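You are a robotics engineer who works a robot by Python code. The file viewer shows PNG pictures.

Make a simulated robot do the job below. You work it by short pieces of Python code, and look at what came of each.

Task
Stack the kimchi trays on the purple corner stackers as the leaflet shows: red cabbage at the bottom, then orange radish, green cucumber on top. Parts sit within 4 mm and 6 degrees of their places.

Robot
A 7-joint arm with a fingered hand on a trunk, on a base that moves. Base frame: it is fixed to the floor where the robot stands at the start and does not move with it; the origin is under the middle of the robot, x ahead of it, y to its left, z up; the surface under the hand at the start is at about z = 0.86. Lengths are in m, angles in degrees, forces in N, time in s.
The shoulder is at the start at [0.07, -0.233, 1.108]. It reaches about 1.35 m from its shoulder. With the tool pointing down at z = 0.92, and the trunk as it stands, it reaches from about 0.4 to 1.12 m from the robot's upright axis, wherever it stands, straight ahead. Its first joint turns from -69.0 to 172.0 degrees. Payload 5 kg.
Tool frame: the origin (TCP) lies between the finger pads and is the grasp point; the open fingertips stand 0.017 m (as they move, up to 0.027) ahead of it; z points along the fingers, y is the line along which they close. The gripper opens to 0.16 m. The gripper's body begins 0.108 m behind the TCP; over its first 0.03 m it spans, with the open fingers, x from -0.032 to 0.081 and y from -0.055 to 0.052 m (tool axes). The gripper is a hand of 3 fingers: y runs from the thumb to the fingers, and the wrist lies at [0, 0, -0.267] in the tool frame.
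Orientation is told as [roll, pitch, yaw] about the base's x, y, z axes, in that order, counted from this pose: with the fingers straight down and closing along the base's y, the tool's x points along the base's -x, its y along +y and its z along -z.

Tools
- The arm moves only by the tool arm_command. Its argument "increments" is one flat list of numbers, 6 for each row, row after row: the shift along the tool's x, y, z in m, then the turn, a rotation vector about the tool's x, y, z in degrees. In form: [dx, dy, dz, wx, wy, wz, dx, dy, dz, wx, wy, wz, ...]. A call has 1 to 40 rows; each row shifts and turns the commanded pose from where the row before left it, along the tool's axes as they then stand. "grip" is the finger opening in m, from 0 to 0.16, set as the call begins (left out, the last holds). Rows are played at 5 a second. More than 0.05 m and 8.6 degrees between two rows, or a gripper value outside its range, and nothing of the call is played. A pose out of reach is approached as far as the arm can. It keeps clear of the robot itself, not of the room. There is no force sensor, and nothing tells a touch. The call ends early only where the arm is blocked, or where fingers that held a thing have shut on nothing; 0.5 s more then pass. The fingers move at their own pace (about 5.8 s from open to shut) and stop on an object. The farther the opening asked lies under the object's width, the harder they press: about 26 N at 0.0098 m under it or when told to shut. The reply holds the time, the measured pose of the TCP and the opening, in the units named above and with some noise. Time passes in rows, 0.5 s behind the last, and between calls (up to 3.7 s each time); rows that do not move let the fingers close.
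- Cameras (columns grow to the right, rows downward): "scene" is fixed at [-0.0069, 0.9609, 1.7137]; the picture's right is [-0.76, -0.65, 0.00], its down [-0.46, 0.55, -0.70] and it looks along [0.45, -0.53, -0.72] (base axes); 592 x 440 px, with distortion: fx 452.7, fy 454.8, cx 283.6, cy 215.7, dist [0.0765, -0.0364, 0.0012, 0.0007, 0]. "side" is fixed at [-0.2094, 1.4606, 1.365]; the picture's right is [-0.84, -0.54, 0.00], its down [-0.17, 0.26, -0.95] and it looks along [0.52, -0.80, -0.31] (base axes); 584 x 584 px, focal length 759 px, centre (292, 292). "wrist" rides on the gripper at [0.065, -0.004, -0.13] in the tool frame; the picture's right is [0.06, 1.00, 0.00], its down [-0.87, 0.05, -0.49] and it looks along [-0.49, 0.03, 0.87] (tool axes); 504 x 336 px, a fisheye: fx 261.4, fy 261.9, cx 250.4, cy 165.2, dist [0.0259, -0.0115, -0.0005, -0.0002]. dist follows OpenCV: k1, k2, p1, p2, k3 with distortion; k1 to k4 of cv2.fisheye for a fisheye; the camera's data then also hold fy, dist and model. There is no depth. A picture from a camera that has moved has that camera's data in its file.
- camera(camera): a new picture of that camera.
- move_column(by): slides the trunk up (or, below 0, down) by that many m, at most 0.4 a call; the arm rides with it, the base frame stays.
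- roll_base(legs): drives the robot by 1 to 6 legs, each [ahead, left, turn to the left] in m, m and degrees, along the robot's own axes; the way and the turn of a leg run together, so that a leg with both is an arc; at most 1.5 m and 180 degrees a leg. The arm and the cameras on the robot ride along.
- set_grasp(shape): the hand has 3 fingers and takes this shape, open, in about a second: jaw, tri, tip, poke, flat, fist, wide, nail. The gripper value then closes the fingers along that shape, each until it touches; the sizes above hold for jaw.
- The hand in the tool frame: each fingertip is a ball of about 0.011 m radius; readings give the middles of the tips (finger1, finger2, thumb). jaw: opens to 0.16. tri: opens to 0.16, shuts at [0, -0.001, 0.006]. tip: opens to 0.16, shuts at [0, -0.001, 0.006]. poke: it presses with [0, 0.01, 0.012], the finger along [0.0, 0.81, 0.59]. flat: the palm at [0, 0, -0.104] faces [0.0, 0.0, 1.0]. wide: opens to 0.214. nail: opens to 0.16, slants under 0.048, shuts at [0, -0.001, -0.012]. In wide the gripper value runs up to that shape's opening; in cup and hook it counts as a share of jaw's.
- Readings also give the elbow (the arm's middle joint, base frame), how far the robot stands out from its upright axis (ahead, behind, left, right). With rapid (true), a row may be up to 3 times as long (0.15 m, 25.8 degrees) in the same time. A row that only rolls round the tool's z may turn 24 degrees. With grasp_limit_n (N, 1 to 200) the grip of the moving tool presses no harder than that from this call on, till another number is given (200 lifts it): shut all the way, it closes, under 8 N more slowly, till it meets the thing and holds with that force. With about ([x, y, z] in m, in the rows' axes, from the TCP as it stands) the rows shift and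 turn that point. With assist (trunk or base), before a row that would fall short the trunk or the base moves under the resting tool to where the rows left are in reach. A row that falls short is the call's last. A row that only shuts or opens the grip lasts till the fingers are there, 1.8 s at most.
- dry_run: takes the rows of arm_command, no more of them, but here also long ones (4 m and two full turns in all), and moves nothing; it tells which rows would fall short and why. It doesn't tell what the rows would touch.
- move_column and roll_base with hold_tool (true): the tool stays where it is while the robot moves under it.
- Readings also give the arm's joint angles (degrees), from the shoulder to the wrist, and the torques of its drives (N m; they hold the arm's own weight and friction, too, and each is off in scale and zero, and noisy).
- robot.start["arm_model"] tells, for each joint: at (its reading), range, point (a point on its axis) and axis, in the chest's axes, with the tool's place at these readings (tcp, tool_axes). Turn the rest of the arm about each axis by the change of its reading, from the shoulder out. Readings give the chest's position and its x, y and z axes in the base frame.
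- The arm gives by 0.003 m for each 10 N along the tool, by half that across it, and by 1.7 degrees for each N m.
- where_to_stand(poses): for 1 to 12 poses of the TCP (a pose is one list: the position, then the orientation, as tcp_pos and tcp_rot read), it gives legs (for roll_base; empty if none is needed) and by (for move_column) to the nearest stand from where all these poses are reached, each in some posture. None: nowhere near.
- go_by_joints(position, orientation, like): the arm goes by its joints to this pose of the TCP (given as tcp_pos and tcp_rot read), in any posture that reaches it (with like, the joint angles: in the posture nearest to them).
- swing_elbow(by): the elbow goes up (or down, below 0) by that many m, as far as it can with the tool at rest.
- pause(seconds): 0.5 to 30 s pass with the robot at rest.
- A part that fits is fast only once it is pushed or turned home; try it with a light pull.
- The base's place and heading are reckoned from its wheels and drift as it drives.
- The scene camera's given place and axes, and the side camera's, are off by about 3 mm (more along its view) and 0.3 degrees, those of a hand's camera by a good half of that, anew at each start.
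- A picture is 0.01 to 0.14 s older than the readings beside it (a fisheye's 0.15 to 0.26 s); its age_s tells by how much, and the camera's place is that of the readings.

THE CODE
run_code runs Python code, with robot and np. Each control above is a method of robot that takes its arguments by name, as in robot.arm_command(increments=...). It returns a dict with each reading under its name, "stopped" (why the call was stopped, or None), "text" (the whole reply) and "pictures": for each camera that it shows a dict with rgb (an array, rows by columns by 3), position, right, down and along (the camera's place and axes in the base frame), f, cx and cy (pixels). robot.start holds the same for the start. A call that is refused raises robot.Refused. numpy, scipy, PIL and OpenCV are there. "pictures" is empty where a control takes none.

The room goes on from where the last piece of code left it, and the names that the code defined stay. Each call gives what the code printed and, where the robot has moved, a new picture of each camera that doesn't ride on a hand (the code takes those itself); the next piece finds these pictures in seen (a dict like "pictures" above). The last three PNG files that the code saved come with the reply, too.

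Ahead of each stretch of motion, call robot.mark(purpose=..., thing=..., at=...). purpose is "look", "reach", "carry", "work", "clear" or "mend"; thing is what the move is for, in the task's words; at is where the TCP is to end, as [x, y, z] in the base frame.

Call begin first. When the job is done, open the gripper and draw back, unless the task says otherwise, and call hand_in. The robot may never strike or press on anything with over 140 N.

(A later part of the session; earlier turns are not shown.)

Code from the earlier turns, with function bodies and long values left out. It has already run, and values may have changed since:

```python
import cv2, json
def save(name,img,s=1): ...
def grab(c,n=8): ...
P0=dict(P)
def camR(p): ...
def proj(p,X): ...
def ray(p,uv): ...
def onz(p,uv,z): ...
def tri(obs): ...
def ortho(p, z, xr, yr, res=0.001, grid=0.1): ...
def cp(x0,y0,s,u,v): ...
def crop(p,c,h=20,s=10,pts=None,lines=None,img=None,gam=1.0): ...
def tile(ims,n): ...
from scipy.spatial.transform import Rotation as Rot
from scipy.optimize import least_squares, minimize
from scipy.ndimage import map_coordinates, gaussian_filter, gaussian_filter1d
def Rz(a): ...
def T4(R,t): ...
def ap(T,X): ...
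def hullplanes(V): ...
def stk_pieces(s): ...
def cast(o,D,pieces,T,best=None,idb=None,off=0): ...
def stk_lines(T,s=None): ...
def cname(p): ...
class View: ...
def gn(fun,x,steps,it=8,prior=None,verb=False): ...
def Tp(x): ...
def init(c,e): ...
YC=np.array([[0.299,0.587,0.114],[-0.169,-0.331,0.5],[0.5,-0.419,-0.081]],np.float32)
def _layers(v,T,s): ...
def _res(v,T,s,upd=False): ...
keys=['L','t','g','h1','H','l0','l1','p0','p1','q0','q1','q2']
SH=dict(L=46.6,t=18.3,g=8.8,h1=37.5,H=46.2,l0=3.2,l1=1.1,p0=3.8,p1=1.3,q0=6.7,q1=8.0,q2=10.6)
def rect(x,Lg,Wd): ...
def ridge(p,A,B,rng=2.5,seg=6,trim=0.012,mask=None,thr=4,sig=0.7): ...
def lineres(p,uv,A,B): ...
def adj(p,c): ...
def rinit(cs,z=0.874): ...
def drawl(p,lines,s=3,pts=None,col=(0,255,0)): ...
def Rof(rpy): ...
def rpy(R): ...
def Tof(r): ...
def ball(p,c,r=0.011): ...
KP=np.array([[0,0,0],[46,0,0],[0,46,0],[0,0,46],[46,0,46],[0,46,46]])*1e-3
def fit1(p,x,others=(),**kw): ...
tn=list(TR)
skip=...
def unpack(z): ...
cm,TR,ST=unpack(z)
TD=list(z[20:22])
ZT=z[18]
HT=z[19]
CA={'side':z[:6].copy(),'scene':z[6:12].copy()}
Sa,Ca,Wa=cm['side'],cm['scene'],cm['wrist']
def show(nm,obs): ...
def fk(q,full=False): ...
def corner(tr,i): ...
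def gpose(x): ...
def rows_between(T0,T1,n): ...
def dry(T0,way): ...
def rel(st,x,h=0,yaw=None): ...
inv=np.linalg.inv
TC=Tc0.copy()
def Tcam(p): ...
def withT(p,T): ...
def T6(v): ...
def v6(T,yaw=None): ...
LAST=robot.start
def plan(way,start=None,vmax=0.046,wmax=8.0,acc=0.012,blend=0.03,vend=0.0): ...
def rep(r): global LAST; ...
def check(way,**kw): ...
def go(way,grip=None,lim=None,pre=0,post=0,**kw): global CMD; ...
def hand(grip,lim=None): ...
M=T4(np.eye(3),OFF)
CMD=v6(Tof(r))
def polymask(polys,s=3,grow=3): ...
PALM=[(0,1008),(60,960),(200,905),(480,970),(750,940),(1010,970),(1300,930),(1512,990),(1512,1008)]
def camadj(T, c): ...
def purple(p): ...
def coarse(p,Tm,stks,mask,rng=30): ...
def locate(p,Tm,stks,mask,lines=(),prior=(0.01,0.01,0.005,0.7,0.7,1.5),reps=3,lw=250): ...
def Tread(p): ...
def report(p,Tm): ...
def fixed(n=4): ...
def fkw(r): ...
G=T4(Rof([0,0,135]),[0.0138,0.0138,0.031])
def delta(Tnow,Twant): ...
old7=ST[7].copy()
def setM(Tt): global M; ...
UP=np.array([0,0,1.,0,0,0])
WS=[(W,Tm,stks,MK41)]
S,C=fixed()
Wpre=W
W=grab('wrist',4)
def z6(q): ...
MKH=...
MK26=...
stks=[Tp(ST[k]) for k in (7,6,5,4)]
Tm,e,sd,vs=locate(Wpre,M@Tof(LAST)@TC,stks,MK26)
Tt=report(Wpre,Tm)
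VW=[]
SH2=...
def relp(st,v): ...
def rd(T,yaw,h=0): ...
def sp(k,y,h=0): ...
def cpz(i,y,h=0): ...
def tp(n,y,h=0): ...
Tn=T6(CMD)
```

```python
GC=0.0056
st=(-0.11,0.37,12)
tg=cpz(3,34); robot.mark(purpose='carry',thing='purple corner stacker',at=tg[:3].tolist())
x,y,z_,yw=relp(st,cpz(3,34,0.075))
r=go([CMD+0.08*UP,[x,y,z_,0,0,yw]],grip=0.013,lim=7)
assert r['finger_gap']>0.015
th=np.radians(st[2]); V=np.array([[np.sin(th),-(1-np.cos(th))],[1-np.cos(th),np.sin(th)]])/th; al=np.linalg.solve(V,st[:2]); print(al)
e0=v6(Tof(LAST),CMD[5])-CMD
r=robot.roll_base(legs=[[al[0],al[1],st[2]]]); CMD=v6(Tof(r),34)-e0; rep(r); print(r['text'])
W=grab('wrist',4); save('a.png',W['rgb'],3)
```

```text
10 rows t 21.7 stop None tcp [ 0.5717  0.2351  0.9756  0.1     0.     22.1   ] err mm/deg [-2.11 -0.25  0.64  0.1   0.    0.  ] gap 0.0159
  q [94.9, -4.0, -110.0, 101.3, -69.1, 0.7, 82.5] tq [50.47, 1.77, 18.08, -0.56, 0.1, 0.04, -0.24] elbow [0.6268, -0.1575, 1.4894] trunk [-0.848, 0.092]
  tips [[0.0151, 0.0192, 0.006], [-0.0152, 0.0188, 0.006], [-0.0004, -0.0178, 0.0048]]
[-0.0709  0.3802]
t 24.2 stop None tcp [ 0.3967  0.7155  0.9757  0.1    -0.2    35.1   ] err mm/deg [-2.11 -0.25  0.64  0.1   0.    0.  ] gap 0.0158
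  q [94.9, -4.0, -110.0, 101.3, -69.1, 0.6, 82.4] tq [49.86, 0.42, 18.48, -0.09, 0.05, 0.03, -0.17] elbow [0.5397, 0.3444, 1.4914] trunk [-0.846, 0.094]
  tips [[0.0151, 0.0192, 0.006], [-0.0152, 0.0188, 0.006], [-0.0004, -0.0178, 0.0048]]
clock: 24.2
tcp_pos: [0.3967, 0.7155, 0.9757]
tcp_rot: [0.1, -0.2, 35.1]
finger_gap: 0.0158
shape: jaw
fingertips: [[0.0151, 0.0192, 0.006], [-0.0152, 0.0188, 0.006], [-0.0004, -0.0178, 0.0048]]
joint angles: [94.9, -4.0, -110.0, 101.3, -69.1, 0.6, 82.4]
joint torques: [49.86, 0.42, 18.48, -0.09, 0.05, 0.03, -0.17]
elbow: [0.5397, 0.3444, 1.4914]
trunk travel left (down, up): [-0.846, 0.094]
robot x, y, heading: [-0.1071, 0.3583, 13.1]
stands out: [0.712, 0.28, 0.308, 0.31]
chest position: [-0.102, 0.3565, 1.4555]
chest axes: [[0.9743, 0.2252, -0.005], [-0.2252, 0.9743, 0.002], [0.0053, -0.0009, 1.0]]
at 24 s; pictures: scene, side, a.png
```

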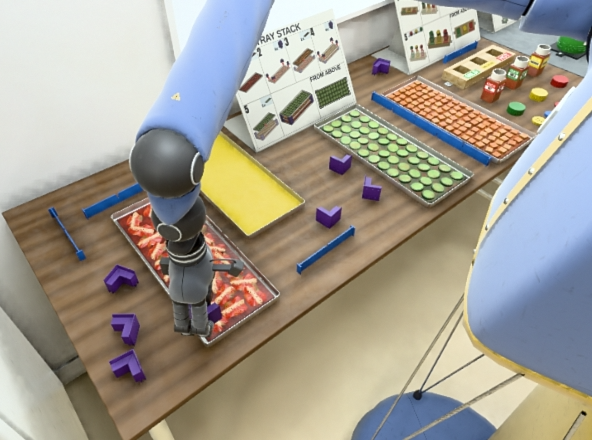

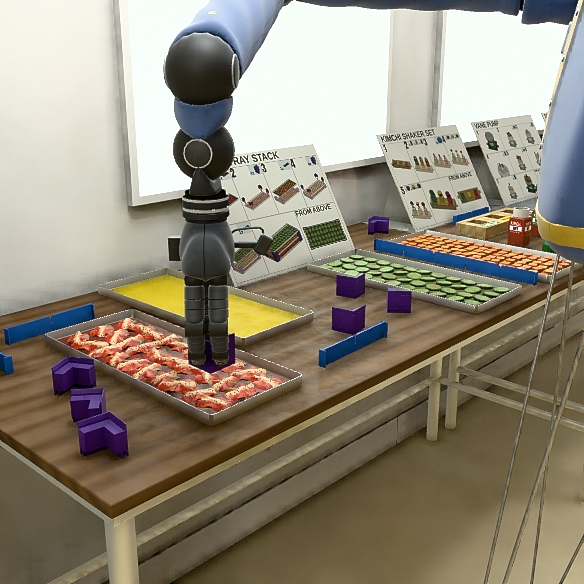

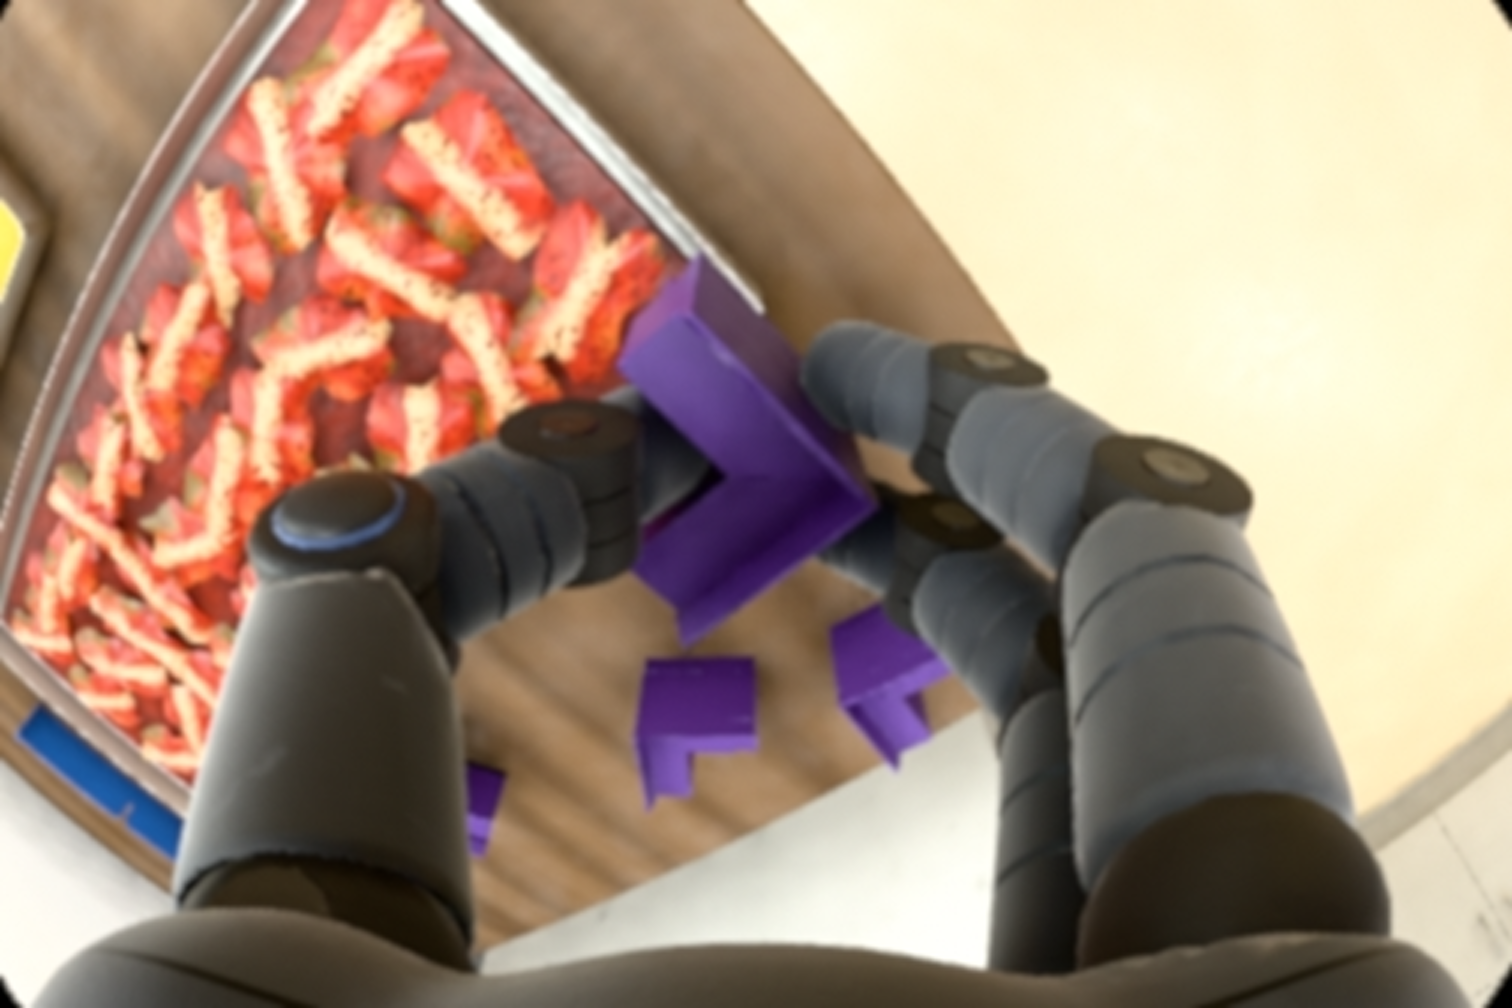

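```python
SH=dict(L=46.3,t=18.3,g=9.3,h1=37.3,H=46.1,l0=3.6,l1=1.1,lv=3.5,p0=4.2,p1=1.4,q0=7.2,q1=9.2,q2=10.6)
_pc={}
def stk_pieces(s):
    key=tuple(sorted(s.items()))
    if key in _pc: return _pc[key]
    hv=s['h1']+s['lv']
    prof=[[(0,s['g']),(s['t'],s['g']),(s['t'],s['h1']),(0,s['h1'])],
          [(0,s['h1']),(s['l0'],s['h1']),(s['l0'],hv),(s['l1'],s['H']),(0,s['H'])],
          [(0,0),(s['p1'],0),(s['p0'],5.5),(s['p0'],s['g']),(0,s['g'])],
          [(s['q1'],0),(s['q2'],0),(s['q2'],s['g']),(s['q0'],s['g']),(s['q0'],5.5)]]
    out=[]
    for k,pr in enumerate(prof):
        for arm in (0,1):
            V=[]
            for u,z in pr:
                for a in (u-0.01,s['L']): V.append((a,u,z) if arm==0 else (u,a,z))
            E=hullplanes(np.array(V)*1e-3); ids=[]
            for e in E:
                n=e[:3]; al,ac=(n[0],n[1]) if arm==0 else (n[1],n[0])
                if n[2]>0.99: i=(13 if k==1 else 1)+arm
                elif n[2]<-0.99: i=9+arm
                elif al>0.9: i=3+arm
                elif ac>0.5: i=[5,7 if n[2]<0.05 else 15,9,9][k]+arm
                elif k==3: i=9+arm
                else: i=11+arm
                ids.append(i)
            out.append((E.astype(np.float32),np.array(ids)))
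    if len(_pc)>200: _pc.clear()
    _pc[key]=out; return out
def _layers(v,T,s):
    b,i=cast(v.p['position'],v.D,stk_pieces(s),T)
    if v.occ is not None: i[v.occ<b]=0
    Pl=((((v.p['position']-T[:3,3])@T[:3,:3])[:,None]+b*(T[:3,:3].T.astype(np.float32)@v.D)-0.023)/0.023).astype(np.float32)
    sh=(v.h*v.ss,v.w*v.ss); i=i.reshape(sh); Pl=Pl.reshape(3,*sh); out=[]; big=cname(v.p)=='wrist'
    dn=lambda m:cv2.resize(m,(v.w,v.h),interpolation=cv2.INTER_AREA)
    for j in range(17):
        m=(i==j)
        if j and not m.any(): continue
        m=m.astype(np.float32); out.append(dn(m)); arm=(j+1)%2
        if j in (3,4,5,6,11,12): out.append(dn(m*Pl[2])*0.3)
        if big and j in (1,2,5,6,11,12,15,16): out.append(dn(m*Pl[arm])*0.3)
        if big and j in (1,2): out.append(dn(m*(Pl[1-arm]+0.5))*0.6)
    return out
View.layers=_layers
def pert(T,c,pv=(0.014,0.014,0.023)):
    R=Rot.from_rotvec(np.radians(c[3:6])).as_matrix(); pv=np.array(pv); return T@T4(R,pv-R@pv+c[:3])
def inhand(p,T0=None,prior=(0.003,0.003,0.002,3,3,5)):
    q=withT(p,TC); T=inv(G) if T0 is None else T0
    for k in range(2):
        v=View(q,T,ss=2,mar=4,nb=16,mask=MKH)
        c,e,sd=gn(lambda c,u:v.res(pert(T,c),SH,u),np.zeros(6),[2e-4,2e-4,4e-4,0.6,0.6,0.5],it=7,prior=prior); T=pert(T,c)
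    v.res(T,SH); D=G@T
    print('in hand: centre shift mm',np.round((ap(D,[.014,.014,.023])[0]-[.014,.014,.023])*1e3,2),'turn',np.round(np.degrees(Rot.from_matrix(D[:3,:3]).as_rotvec()),2),'rms',round(e,2))
    return T,v
Th,v=inhand(W)
stks=[Tp(ST[k]) for k in (2,3)]
MKH2=MKH&polymask([[(615,360),(695,250),(800,345),(880,500),(685,645),(630,570)]])
Tm=coarse(W,M@Tof(LAST)@TC,stks,MKH2,40)
Tm,e,sd,vs=locate(W,Tm,stks,MKH2); Tt=report(W,Tm)
l=rect(TR['red'],*TD); q=withT(W,Tm)
save('a.png',np.vstack([v.show()]+[u.show() for u in vs]))
save('c.png',drawl(q,[l,rect(TR['yel'],*TD)]+sum([stk_lines(T) for T in stks+[Tt@Th,Tp(ST[1])]],[]),3))
```

```text
in hand: centre shift mm [-0.72 -1.67  1.31] turn [ 1.01 -1.89  0.35] rms 3.08
tool in map [ 0.4084  0.7114  0.9686 -0.0135  0.0402 35.1078] map-reading [14.14 -3.28 -7.93 -0.05  0.15 -0.05] rotvec [-0.1252  0.0963 -0.0493]
at 24 s; pictures: a.png, c.png
```

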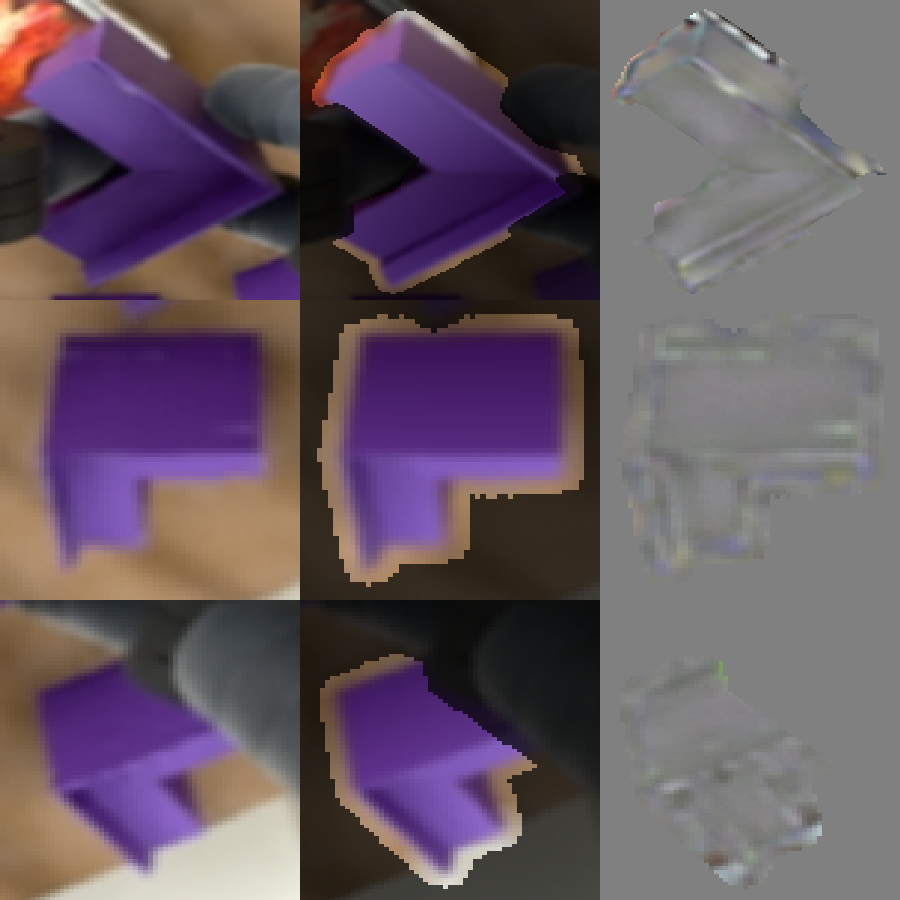

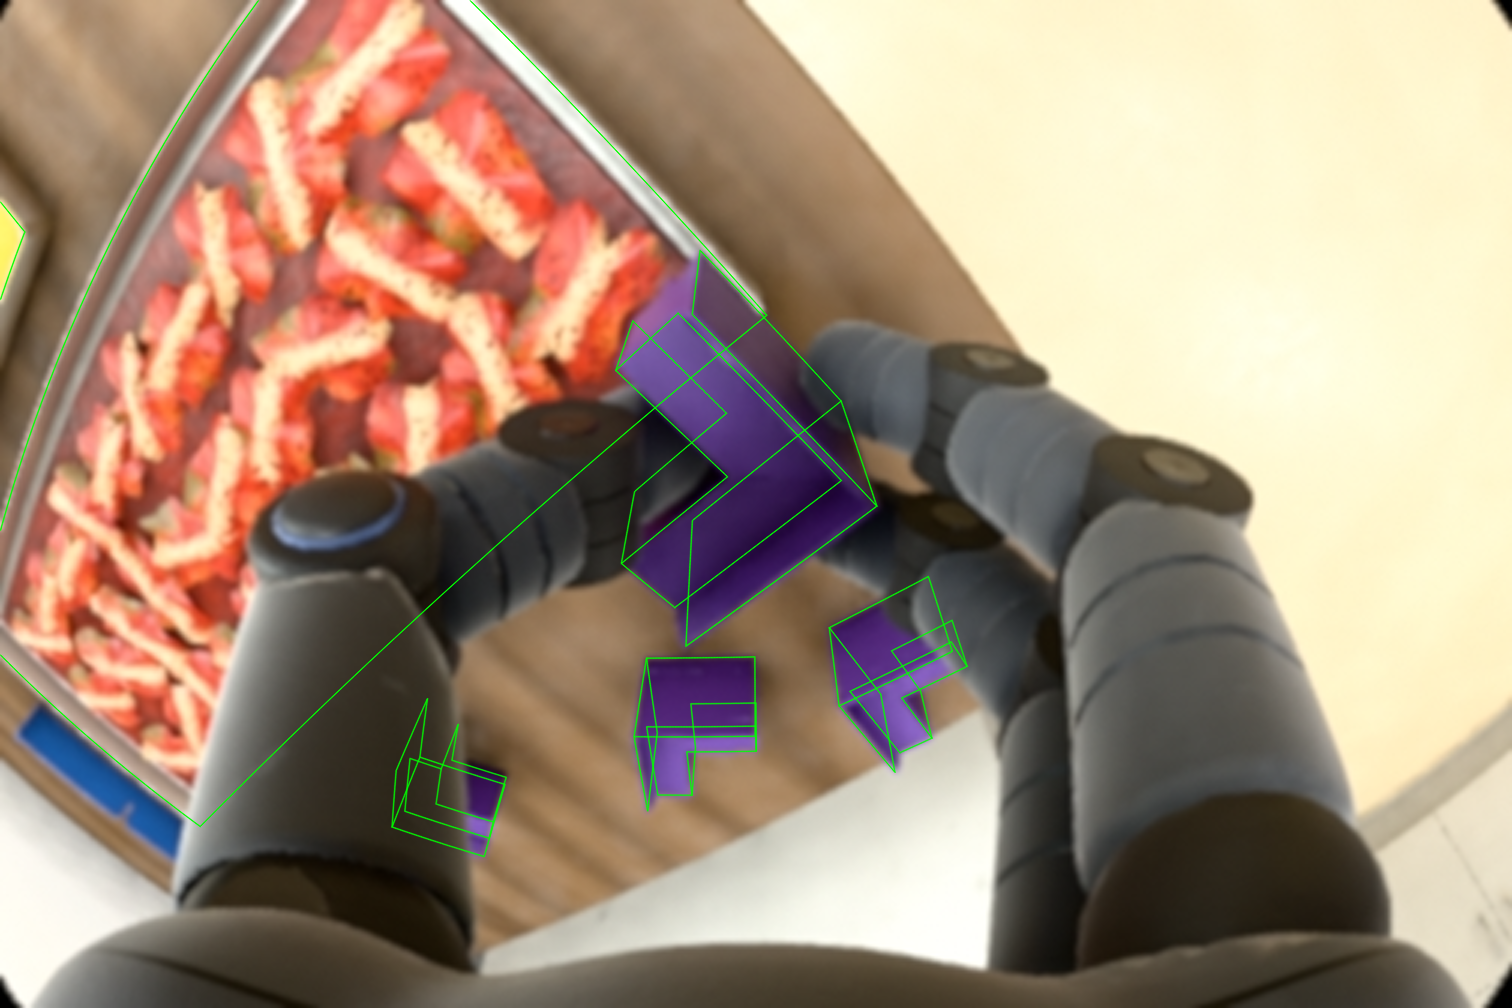

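```python
def stepedge(p,A,B,inward,rng=2.5,seg=6,trim=0.012,mask=None,thr=8):
    """dark-to-bright step going inward across the projected segment A-B"""
    Y=p['rgb'].astype(np.float32).min(2)*0.5+0.5*(p['rgb'].astype(np.float32)@YC[0])
    d=(B-A)/np.linalg.norm(B-A); Q=np.linspace(A+d*trim,B-d*trim,3000); uv=proj(p,Q); Hh,Ww=Y.shape; ui=proj(p,Q+inward*0.002)-uv
    ok=(uv[:,0]>5)&(uv[:,0]<Ww-6)&(uv[:,1]>5)&(uv[:,1]<Hh-6)&((Q-p['position'])@p['along']>0)
    if ok.sum()<10: return np.zeros((0,2))
    uv=uv[ok]; ui=ui[ok]; s=np.r_[0,np.cumsum(np.linalg.norm(np.diff(uv,axis=0),axis=1))]; out=[]; offs=np.arange(-rng-3,rng+3.01,0.1)
    for s0 in np.arange(0,s[-1]-seg,seg):
        ss=np.linspace(s0,s0+seg,2*seg+1); q=np.stack([np.interp(ss,s,uv[:,0]),np.interp(ss,s,uv[:,1])],1)
        if mask is not None and not mask[np.round(q[:,1]).astype(int),np.round(q[:,0]).astype(int)].all(): continue
        t=q[-1]-q[0]; t/=np.linalg.norm(t); n=np.array([-t[1],t[0]]); n*=np.sign(n@ui[np.searchsorted(s,s0)])
        Gd=q[:,None]+offs[None,:,None]*n; pr=map_coordinates(Y,[Gd[...,1],Gd[...,0]],order=1,mode='nearest').mean(0)
        c=gaussian_filter1d(pr,7,order=1)[30:-30]*10; i=c.argmax()
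        if 0<i<len(c)-1 and c[i]>thr: out.append(q[seg]+n*offs[30+i])
    return np.array(out).reshape(-1,2)
HW=0.0008
def rimobs(q,Ttr,mask,rng=2.0,sides=range(4)):
    l=ap(Ttr,np.array([[1,1,0],[1,-1,0],[-1,-1,0],[-1,1,0],[1,1,0]])*[TD[0]/2,TD[1]/2,0]); out=[]
    for i in sides:
        A,B=l[i],l[i+1]; n=Ttr[:3,3]-(A+B)/2; n/=np.linalg.norm(n); d=(q['position']-A)@n; h=q['position'][2]-A[2]
        wpx=(np.arctan2(d,h)-np.arctan2(d,h+0.018))*q['f']
        if wpx>4.2 or d>0.3*h+0.05: uv=ridge(q,A,B,rng=rng,mask=mask,sig=0.9,thr=2); out.append((i,'r',uv,A,B))
        elif d>-0.6*h: A=A-n*HW; B=B-n*HW; out.append((i,'e',stepedge(q,A,B,n,rng=rng,mask=mask),A,B))
    return [o for o in out if len(o[2])>1]
def silmask(q,Ts,grow=4):
    X,Y=np.meshgrid(np.arange(q['rgb'].shape[1]),np.arange(q['rgb'].shape[0])); D=np.ascontiguousarray(ray(q,np.c_[X.ravel(),Y.ravel()]).T.astype(np.float32)); m=np.zeros(X.size,bool)
    for T in Ts: m|=cast(q['position'],D,stk_pieces(SH),T)[1]>0
    m=m.reshape(X.shape).astype(np.uint8)
    return (cv2.dilate(m,cv2.getStructuringElement(cv2.MORPH_ELLIPSE,(2*grow+1,2*grow+1))) if grow else m)==0
def locate(p,Tm,stks,mask,trays=(),prior=(0.01,0.01,0.005,0.5,0.5,1.0),reps=3,lw=60,rng0=3.5,verb=True):
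    q=withT(p,Tm); stks=[T for T in stks if (~silmask(q,[T],0)&mask).sum()>120]; T0=Tm
    for k in range(reps):
        q=withT(p,Tm); vs=[View(q,T,ss=2,mar=4,nb=9,mask=mask&silmask(q,[U for U in stks if U is not T],2) if len(stks)>1 else mask) for T in stks]
        keep=[j for j,v in enumerate(vs) if v.m.sum()>150]; vs=[vs[j] for j in keep]; sk=[stks[j] for j in keep]
        mk=mask&silmask(q,stks); ro=sum([rimobs(q,Tp(x),mk,rng0 if k==0 else 1.6) for x in trays],[])
        def f(c,u):
            Tn=camadj(Tm,c); D=Tm@inv(Tn); r=[v.res(D@T,SH,u) for v,T in zip(vs,sk)]; qn=withT(p,Tn)
            for i,ty,uv,A,B in ro:
                e=lineres(qn,uv,A,B); r.append(lw*e/(1+(e/(2 if k==0 else 0.5))**2)**0.25)
            r.append(np.degrees(Rot.from_matrix(Tn[:3,:3]@T0[:3,:3].T).as_rotvec())/prior[3:]*lw*0.7); r.append([(Tn[2,3]-T0[2,3])/prior[2]*lw*0.7])
            return np.concatenate(r)
        c,e,sd=gn(f,np.zeros(6),[3e-4,3e-4,6e-4,0.3,0.3,0.3],it=7,prior=prior); Tn=camadj(Tm,c)
        if k==reps-1: f(c,False)
        Tm=Tn
    if verb and ro: print('rims',[(i,ty,len(uv),round(float(np.median(lineres(withT(p,Tm),uv,A,B))),2),round(float(np.std(lineres(withT(p,Tm),uv,A,B))),2)) for i,ty,uv,A,B in ro],'stackers',len(vs))
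    return Tm,e,sd,vs
Tm,e,sd,vs=locate(W,Tm,stks,MKH2,[TR['red']]); Tt=report(W,Tm); MY=0.0; setM(Tt)
SEAT=0.0092
def corner(tr,i):
    sx,sy,a=[(1,1,180),(1,-1,90),(-1,-1,0),(-1,1,-90)][i]   # FL, FR, NR, NL
    return np.r_[ap(Tp(tr),[sx*(TD[0]/2+GC),sy*(TD[1]/2+GC),-SEAT])[0],tr[3]+a]
def delta6(Tnow,Twant): return v6(Twant,CMD[5])-v6(Tnow,CMD[5])
goal=Tp(corner(TR['red'],3)); d=delta6(Tt,goal@inv(Th))+0.0145*UP; print(d)
r=go([CMD+d],acc=0.008,post=2)
def groove(goal,Ts):
    D=inv(goal)@Ts; k=np.array([[GC,GC,0],[0.046,GC,0],[GC,0.046,0]]); e=(ap(D,k)-k)*1e3
    print('groove error mm: corner',np.round(e[0],2),'arm x end',np.round(e[1,1:],2),'arm y end',np.round(e[2,[0,2]],2),'turn',np.round(np.degrees(Rot.from_matrix(D[:3,:3]).as_rotvec()),2))
def look_held(stks,trays,goal,pic=True,rng0=3.5):
    global W,Th,Tm,Tt,S,C
    W=grab('wrist',4); Th,v=inhand(W,Th); mk=MKH&silmask(withT(W,TC),[Th])
    Tm,e,sd,vs=locate(W,M@Tof(LAST)@TC,stks,mk,trays,rng0=rng0); Tt=report(W,Tm); setM(Tt); groove(goal,Tt@Th)
    if pic:
        q=withT(W,Tm); save('c.png',drawl(q,[rect(x,*TD) for x in trays]+sum([stk_lines(T) for T in list(stks)+[Tt@Th]],[]),3))
        S,C=fixed(); X=ap(Tt@Th,[.015,.015,.015])
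        save('b.png',np.vstack([np.hstack([crop(p,proj(p,X)[0],36,9,lines=ls,gam=0.7) for p in (S,C)]) for ls in (None,stk_lines(Tt@Th))]))
look_held(stks,[TR['red']],goal)
```

```text
rims [(0, 'r', 11, 0.01, 0.1), (1, 'r', 29, 0.01, 0.04), (2, 'e', 18, -0.08, 0.19)] stackers 2
tool in map [ 0.4091  0.712   0.9679 -0.1122  0.0181 35.102 ] map-reading [14.76 -2.64 -8.64 -0.15  0.13 -0.05] rotvec [-0.1932  0.0214 -0.0551]
map - tcp reading [12.36 -3.49 -7.8  -0.21  0.22  0.  ]
[ 0.0049 -0.0073 -0.0645  2.1592 -0.633  -1.1684]
8 rows t 26.8 stop None tcp [ 0.4016  0.7105  0.9121  2.2    -0.7    34.    ] err mm/deg [-2.1   2.09  1.5   0.04  0.13  0.07] gap 0.0158
  q [90.1, -2.8, -113.2, 99.6, -64.9, -4.2, 80.5] tq [50.84, -0.7, 16.74, -0.13, 0.07, -0.01, -0.26] elbow [0.5436, 0.3282, 1.4428] trunk [-0.846, 0.094]
  tips [[0.0151, 0.0192, 0.006], [-0.0157, 0.0177, 0.0061], [0.0, -0.0192, 0.0051]]
in hand: centre shift mm [-0.75 -1.85  1.9 ] turn [ 0.44 -0.92  0.33] rms 2.7
rims [(0, 'r', 9, 0.03, 0.01), (1, 'r', 13, -0.02, 0.04), (2, 'e', 18, -0.01, 0.16)] stackers 2
tool in map [ 0.4149  0.7027  0.9029  2.1497 -0.6425 33.7829] map-reading [ 16.12  -6.82 -10.03   0.05   0.06  -0.15] rotvec [ 0.006   0.0736 -0.151 ]
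map - tcp reading [13.28 -7.8  -9.24 -0.05  0.06 -0.22]
groove error mm: corner [ 1.28  0.89 14.78] arm x end [ 0.76 14.03] arm y end [ 1.39 14.34] turn [-0.61  1.06 -0.17]
at 27 s; pictures: scene, side, c.png, b.png
```

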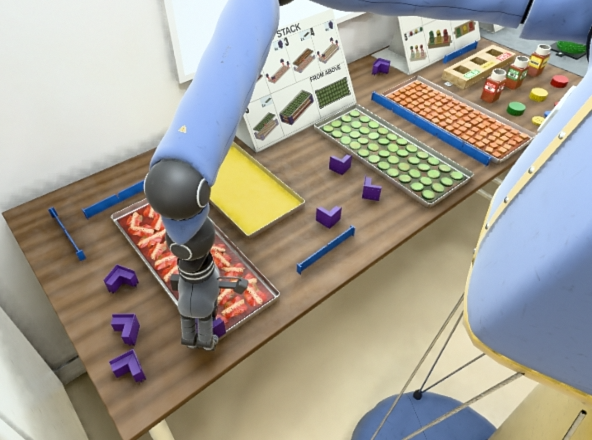

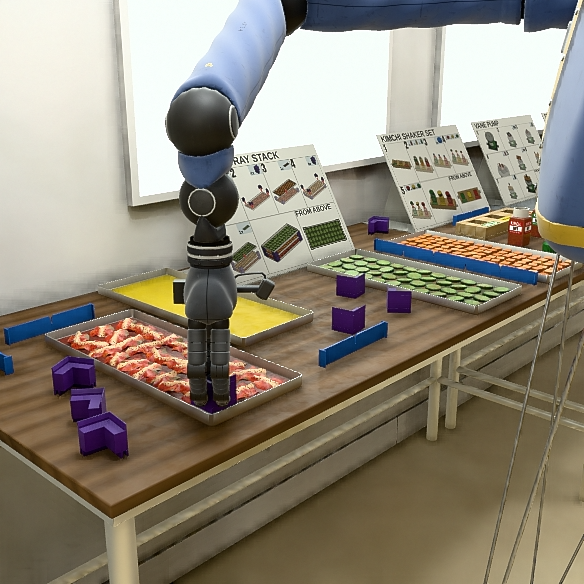

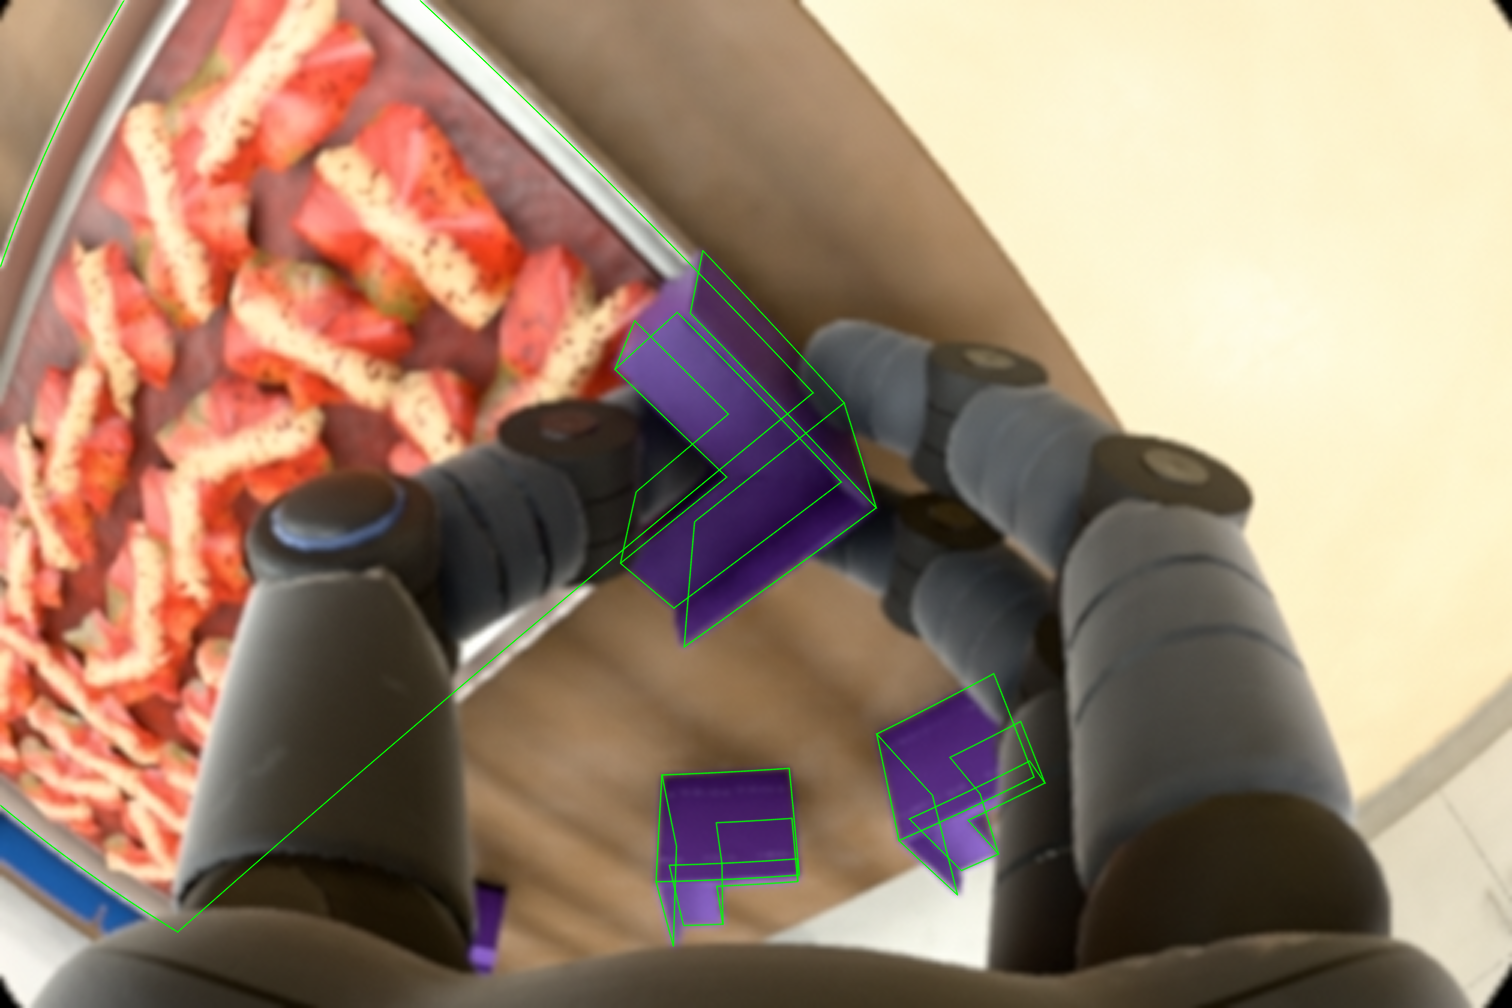

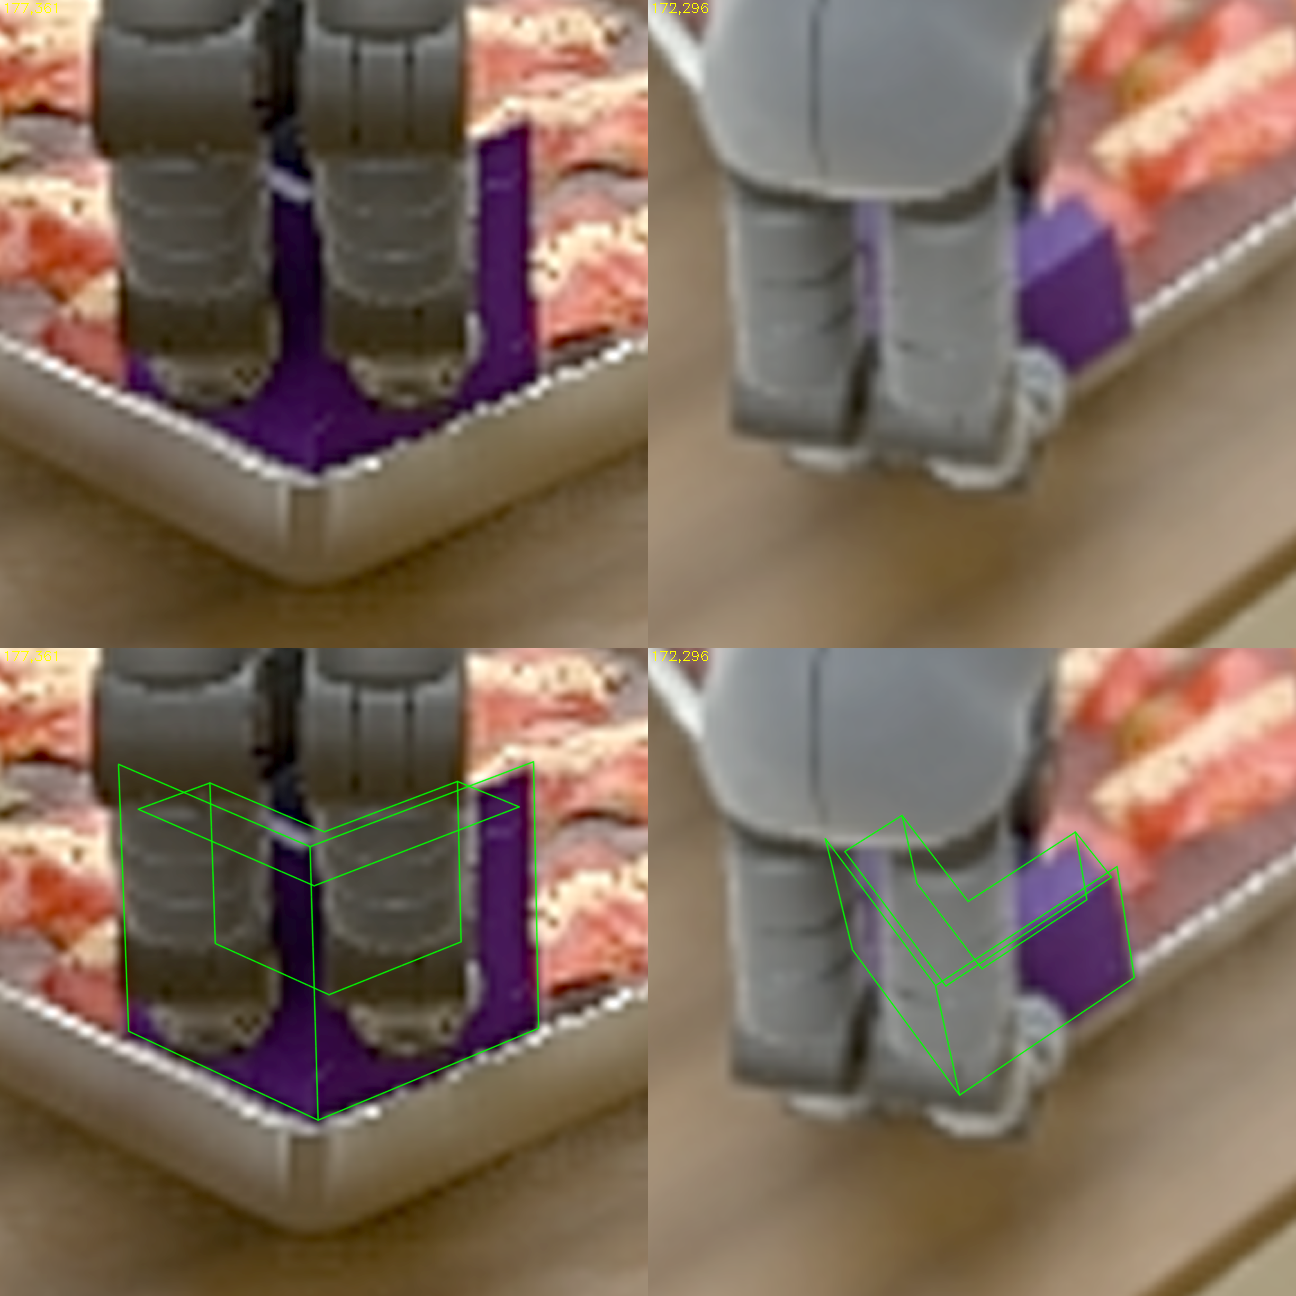

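```python
q=withT(W,Tm); l=rect(TR['red'],*TD); Ti=inv(Tp(TR['red'])); mk=MKH&silmask(withT(W,TC),[Th])
uv=ridge(q,l[3]+[0.0004,0.002,0],l[4]+[0.0004,0.002,0],rng=2.5,seg=4,mask=mk,sig=0.9,thr=2); print('wrist',ap(Ti,onz(q,uv,TR['red'][2]))[:,:2])
for nm,p in (('side',Sa),('scene',Ca)):
    for n in ('red','grn','yel'):
        l=rect(TR[n],*TD); Ti=inv(Tp(TR[n]))
        for i in (1,3):
            uv=ridge(p,l[i],l[i+1],rng=1.5); print(nm,n,i,np.round(ap(Ti,onz(p,uv,TR[n][2]))[:,1]*1e3,1))
l=rect(TR['red'],*TD)
save('a.png',np.hstack([crop(q,(175,212),35,10,lines=[l]),crop(q,(200,65),35,10,lines=[l])]))
save('b.png',tile([crop(p,proj(p,l[i])[0],16,12,lines=[l,l-[0,0,HT]]) for p in (Ca,Sa) for i in range(4)],4))
```

```text
wrist [[-0.1401  0.0972]
 [-0.1361  0.0971]
 [-0.1321  0.097 ]
 [-0.1278  0.0972]
 [-0.1235  0.0973]
 [-0.1192  0.097 ]
 [-0.1147  0.097 ]
 [-0.11    0.0972]
 [-0.1053  0.0972]
 [-0.1006  0.097 ]]
side red 1 [-94.  -93.7 -93.7 -94.  -94.  -94.  -93.3 -94.4 -94.4 -94.4 -94.8 -94.4 -94.4 -94.1 -94.4 -94.4 -94.8 -94.8 -94.4 -94.4 -94.8 -94.4 -95.1 -94.8 -94.8 -94.5
 -94.8 -94.8]
side red 3 [97.  96.6 96.8 96.8 96.6 97.1 97.3 96.9 97.1 96.9 96.7 97.  96.7 96.3 96.8 97.  96.8 97.6 97.6 97.4 97.4 96.9 96.9 96.9 97.5 97.5 97.2 96.7 96.5]
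side grn 1 [-95.6 -95.6 -93.2 -94.  -94.8 -94.  -94.  -94.  -94.  -94.  -94.  -94.8 -94.  -94.8 -95.5 -94.8 -94.8 -95.5 -94.8 -94.8 -95.5 -95.5 -94.1 -94.8 -95.5 -94.8]
side grn 3 [95.3 95.3 96.5 92.5 94.2 95.3 95.3 95.4 94.2 93.6 97.7 94.8 95.4 92.3 94.2 94.8 93.5 94.8 92.9 92.9 94.8 96.  95.4 96.1 94.1 94.8]
side yel 1 [ -97.   -93.7  -98.   -99.1 -100.1 -100.1  -95.3  -94.2  -93.7  -93.7  -93.2  -93.8  -94.3  -93.8  -94.8  -94.3  -95.3  -94.3  -94.8  -95.7  -94.3  -95.2
  -95.2  -94.8]
side yel 3 [94.8 94.4 94.8 94.4 94.8 94.4 94.4 94.4 94.4 94.4 94.  94.  94.  94.  94.  93.6 93.5 93.5 93.5 93.9 93.5 94.8 93.9 96.9]
scene red 1 [-94.8 -95.1 -95.3 -95.6 -95.1 -94.8 -95.  -95.  -95.  -95.  -94.8 -95.  -94.8 -95.  -95.  -94.8 -94.8 -95.3 -94.8 -94.8 -95.  -95.  -94.8]
scene red 3 [95.8 96.  95.6 95.6 95.6 95.4 95.4 96.  95.8 95.8 96.1 96.1 96.1 96.3 96.3 96.1 96.1 96.1 96.1 96.4 96.4 95.7 96.  96.  94.8]
scene grn 1 [-95.3 -95.3 -95.3 -96.2 -95.7 -95.2 -95.7 -95.2 -95.7 -95.7 -95.7 -95.2 -95.7 -95.2 -95.2 -95.6 -95.6 -95.6 -95.2 -95.6 -95.6]
scene grn 3 [95.5 95.5 95.1 95.5 95.1 94.8 94.8 95.9 95.5 95.2 95.2 95.6 94.8 96.  95.2 94.8 95.2 95.6 95.2 95.2 95.6 95.6]
scene yel 1 [-94.  -94.  -93.6 -94.  -94.  -94.4 -94.4 -94.4 -94.4 -94.8 -94.8 -94.8 -94.8 -94.8 -94.8 -94.4 -94.8 -94.8 -94.8]
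scene yel 3 [95.  94.8 94.8 95.1 95.3 94.8 94.8 94.8 94.8 94.5 94.2 94.5 93.5 93.5 94.1 94.1 94.5 94.4 94.4 94.8]
at 27 s; pictures: a.png, b.png
```

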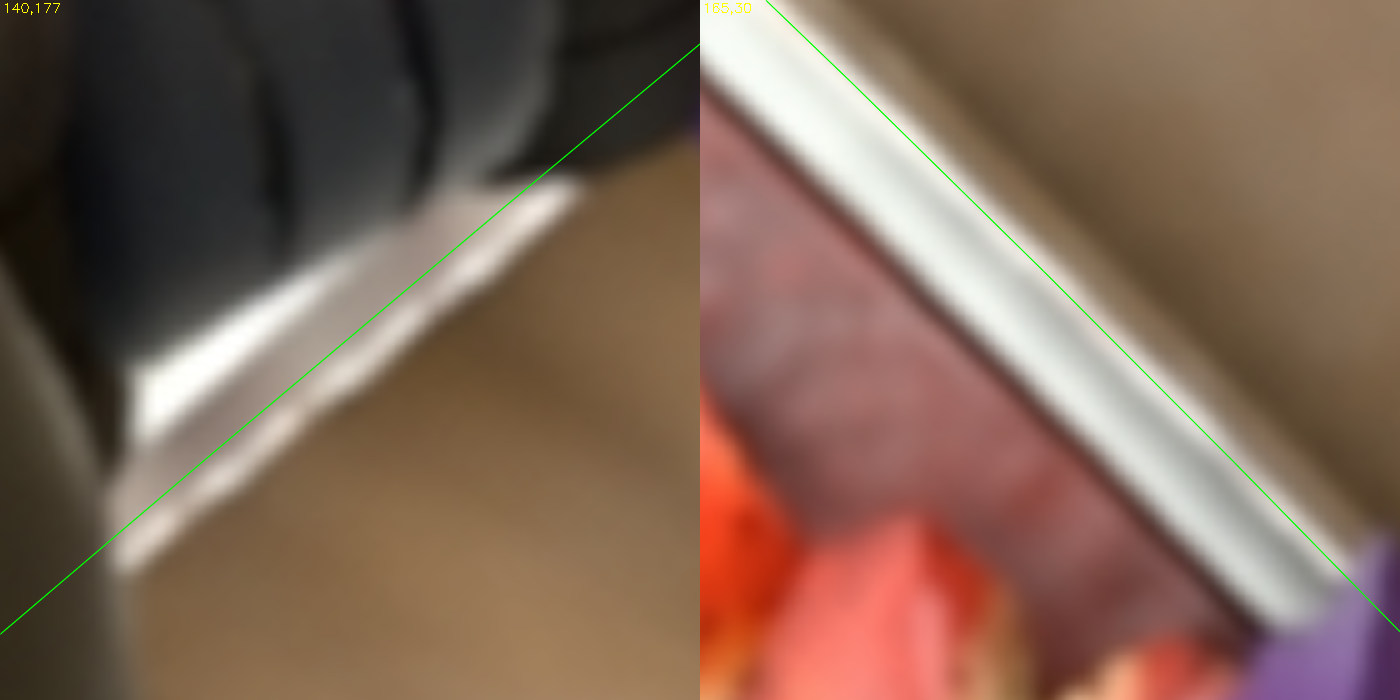

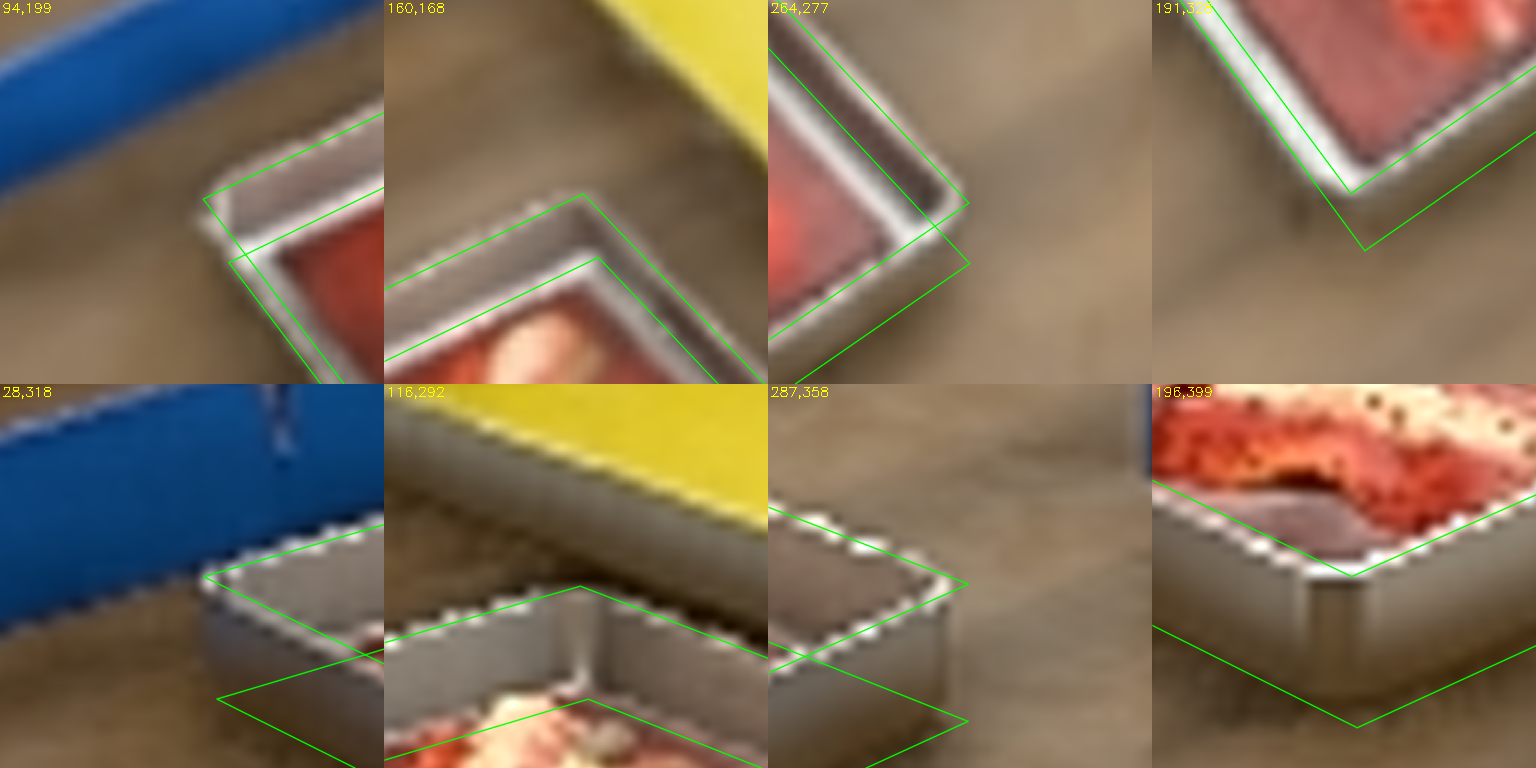

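```python
P1={'side':grab('side',8),'scene':grab('scene',8)}
def unpack2(z):
    cm={n:adj(P0[n],z[6*i:6*i+6]) for i,n in enumerate(['side','scene','wrist'])}
    tr={n:np.array([z[20+5*i],z[21+5*i],ZT+z[19],z[22+5*i]]) for i,n in enumerate(tn)}; dm={n:z[23+5*i:25+5*i] for i,n in enumerate(tn)}
    st={k:np.array([z[37+3*k],z[38+3*k],ZT,z[39+3*k]]) for k in range(1,9)}
    return cm,tr,dm,st
ST0=dict(ST); ST0[7]=old7
SO=[]
for k in ST0:
    for cn,p in (('side',Sa),('scene',Ca))+((('wrist',Wa),) if k==8 else ()):
        oth=[Tp(ST0[j]) for j in ST0 if j!=k and np.linalg.norm(ST0[j][:3]-p['position'])<np.linalg.norm(ST0[k][:3]-p['position'])]
        x,e,v=fit1(p,ST0[k],oth); SO.append((cn,k,proj(p,ap(Tp(x),KP))))
z=np.r_[CA['side'],CA['scene'],[0.0132,-0.0134,-0.0038,0.0658,-0.3646,0.2476],0,HT,np.concatenate([np.r_[TR[n][[0,1,3]],TD] for n in tn]),np.concatenate([ST0[k][[0,1,3]] for k in ST0])]
z[21]+=0.0011; z[24]+=0.0022; z0=z.copy()
skip2=(skip-{('side','red',3),('scene','org',2),('side','org',2)})|{('side','yel',3)}
for rp in range(2):
    cm,tr,dm,st=unpack2(z); RO=[]
    for cn in cm:
        for n in tn:
            l=rect(tr[n],*dm[n]); p=dict(cm[cn])
            if cn!='wrist' and n in ('grn','org'): p['rgb']=P1[cn]['rgb']
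            for i in range(4):
                if (cn,n,i) in skip2: continue
                uv=ridge(p,l[i],l[i+1],rng=1.5)
                if len(uv)>2: RO.append((cn,n,i,uv))
    def f(z):
        cm,tr,dm,st=unpack2(z); r=[]
        for cn,n,i,uv in RO:
            l=rect(tr[n],*dm[n]); r.append(lineres(cm[cn],uv,l[i],l[i+1])/0.2)
        for cn,k,uv in SO: r.append((proj(cm[cn],ap(Tp(st[k]),KP))-uv).ravel()/0.2)
        r.append((z[:12]-z0[:12])/np.tile([.002]*3+[.2]*3,2)); r.append([z[18]])
        for n in tn: r.append((dm[n]-dm['red'])/0.003)
        return np.concatenate(r)
    z=least_squares(f,z,loss='soft_l1',x_scale='jac').x
cm2,tr2,dm2,st2=unpack2(z); print(z[:18].reshape(3,6),z[19]); print(tr2); print(dm2); print({k:np.round((st2[k]-ST0[k])*[1e3,1e3,1e3,1],2) for k in st2})
for cn,n,i,uv in RO:
    l=rect(tr2[n],*dm2[n]); r=lineres(cm2[cn],uv,l[i],l[i+1]); print(cn,n,i,len(r),np.round([np.median(r),r.std()],2),end=' | ')
zBA=z.copy()
```

```text
[[-0.001   0.0045 -0.0018  0.1507 -0.0262 -0.0843]
 [ 0.001  -0.0045  0.0014  0.4578  0.1522  0.1389]
 [ 0.0149 -0.0138 -0.003   0.1822 -0.2811  0.2183]] 0.019485110891864766
{'red': array([  0.616 ,   0.5806,   0.8682, -10.6956]), 'yel': array([ 0.7562,  0.32  ,  0.8682, -9.9662]), 'grn': array([  0.463 ,  -0.071 ,   0.8682, -10.6255]), 'org': array([  0.399 ,  -0.358 ,   0.8682, -10.6018])}
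{'red': array([0.4618, 0.1917]), 'yel': array([0.4618, 0.1921]), 'grn': array([0.4617, 0.1901]), 'org': array([0.4619, 0.1886])}
{1: array([1.  , 0.02, 0.  , 0.01]), 2: array([ 1.22, -0.03,  0.  ,  0.25]), 3: array([1.21, 0.11, 0.  , 0.4 ]), 4: array([ 0.82,  0.23,  0.  , -0.19]), 5: array([ 0.58,  0.68,  0.  , -0.11]), 6: array([ 0.39,  0.63,  0.  , -0.14]), 7: array([ 0.76,  0.81,  0.  , -0.54]), 8: array([ 0.51,  0.59,  0.  , -0.31])}
side red 0 13 [0.01 0.05] | side red 1 28 [0.1  0.09] | side red 2 14 [0.   0.11] | side red 3 29 [-0.    0.13] | side yel 1 24 [-0.09  0.37] | side yel 2 11 [0.08 0.11] | side grn 0 7 [-0.2   0.14] | side grn 1 26 [0.09 0.07] | side grn 2 7 [0.   0.16] | side grn 3 27 [0.1 0.3] | side org 0 6 [0.15 0.31] | side org 1 23 [-0.01  0.19] | side org 2 5 [-0.01  0.24] | scene red 0 10 [0.01 0.08] | scene red 1 23 [-0.09  0.08] | scene red 2 13 [-0.    0.06] | scene yel 1 19 [0.02 0.08] | scene grn 0 6 [-0.04  0.29] | scene grn 1 21 [-0.08  0.06] | scene grn 2 7 [-0.09  0.09] | scene grn 3 22 [-0.08  0.08] | scene org 0 5 [0.28 0.2 ] | scene org 1 21 [-0.09  0.16] | scene org 2 6 [-0.06  0.13] | wrist red 0 5 [-0.09  0.1 ] | wrist red 3 4 [0.03 0.  ] | wrist yel 2 5 [-0.01  0.07] | wrist yel 3 21 [-0.01  0.05] | wrist grn 0 16 [0.   0.06] | wrist grn 1 6 [0.   0.15] | wrist org 0 9 [-0.07  0.06] | wrist org 1 4 [0.01 0.08] | wrist org 3 4 [0.01 0.07] |
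at 27 s; pictures: none, as the robot has not moved
```

```python
TR=tr2; ST=st2; TD=list(dm2['red']); HT=zBA[19]; CA={'side':zBA[:6].copy(),'scene':zBA[6:12].copy()}; Sa,Ca,Wa=cm2['side'],cm2['scene'],cm2['wrist']
goal=Tp(corner(TR['red'],3)); stks=[Tp(ST[k]) for k in (2,3)]
look_held(stks,[TR['red']],goal)
```

```text
in hand: centre shift mm [-0.82 -1.75  1.45] turn [ 0.47 -0.74  0.46] rms 2.72
rims [(0, 'r', 9, 0.0, 0.03), (1, 'r', 13, -0.07, 0.06), (2, 'e', 18, 0.01, 0.14), (3, 'r', 7, -0.01, 0.1)] stackers 2
tool in map [ 0.4155  0.7023  0.9027  2.2544 -0.8106 33.7883] map-reading [ 16.74  -7.23 -10.22   0.15  -0.11  -0.15] rotvec [ 0.1866 -0.0077 -0.1442]
map - tcp reading [13.91 -8.21 -9.43  0.05 -0.11 -0.21]
groove error mm: corner [ 3.61  1.   14.52] arm x end [ 0.97 13.5 ] arm y end [ 3.63 14.14] turn [-0.53  1.44 -0.04]
at 27 s; pictures: c.png, b.png
```

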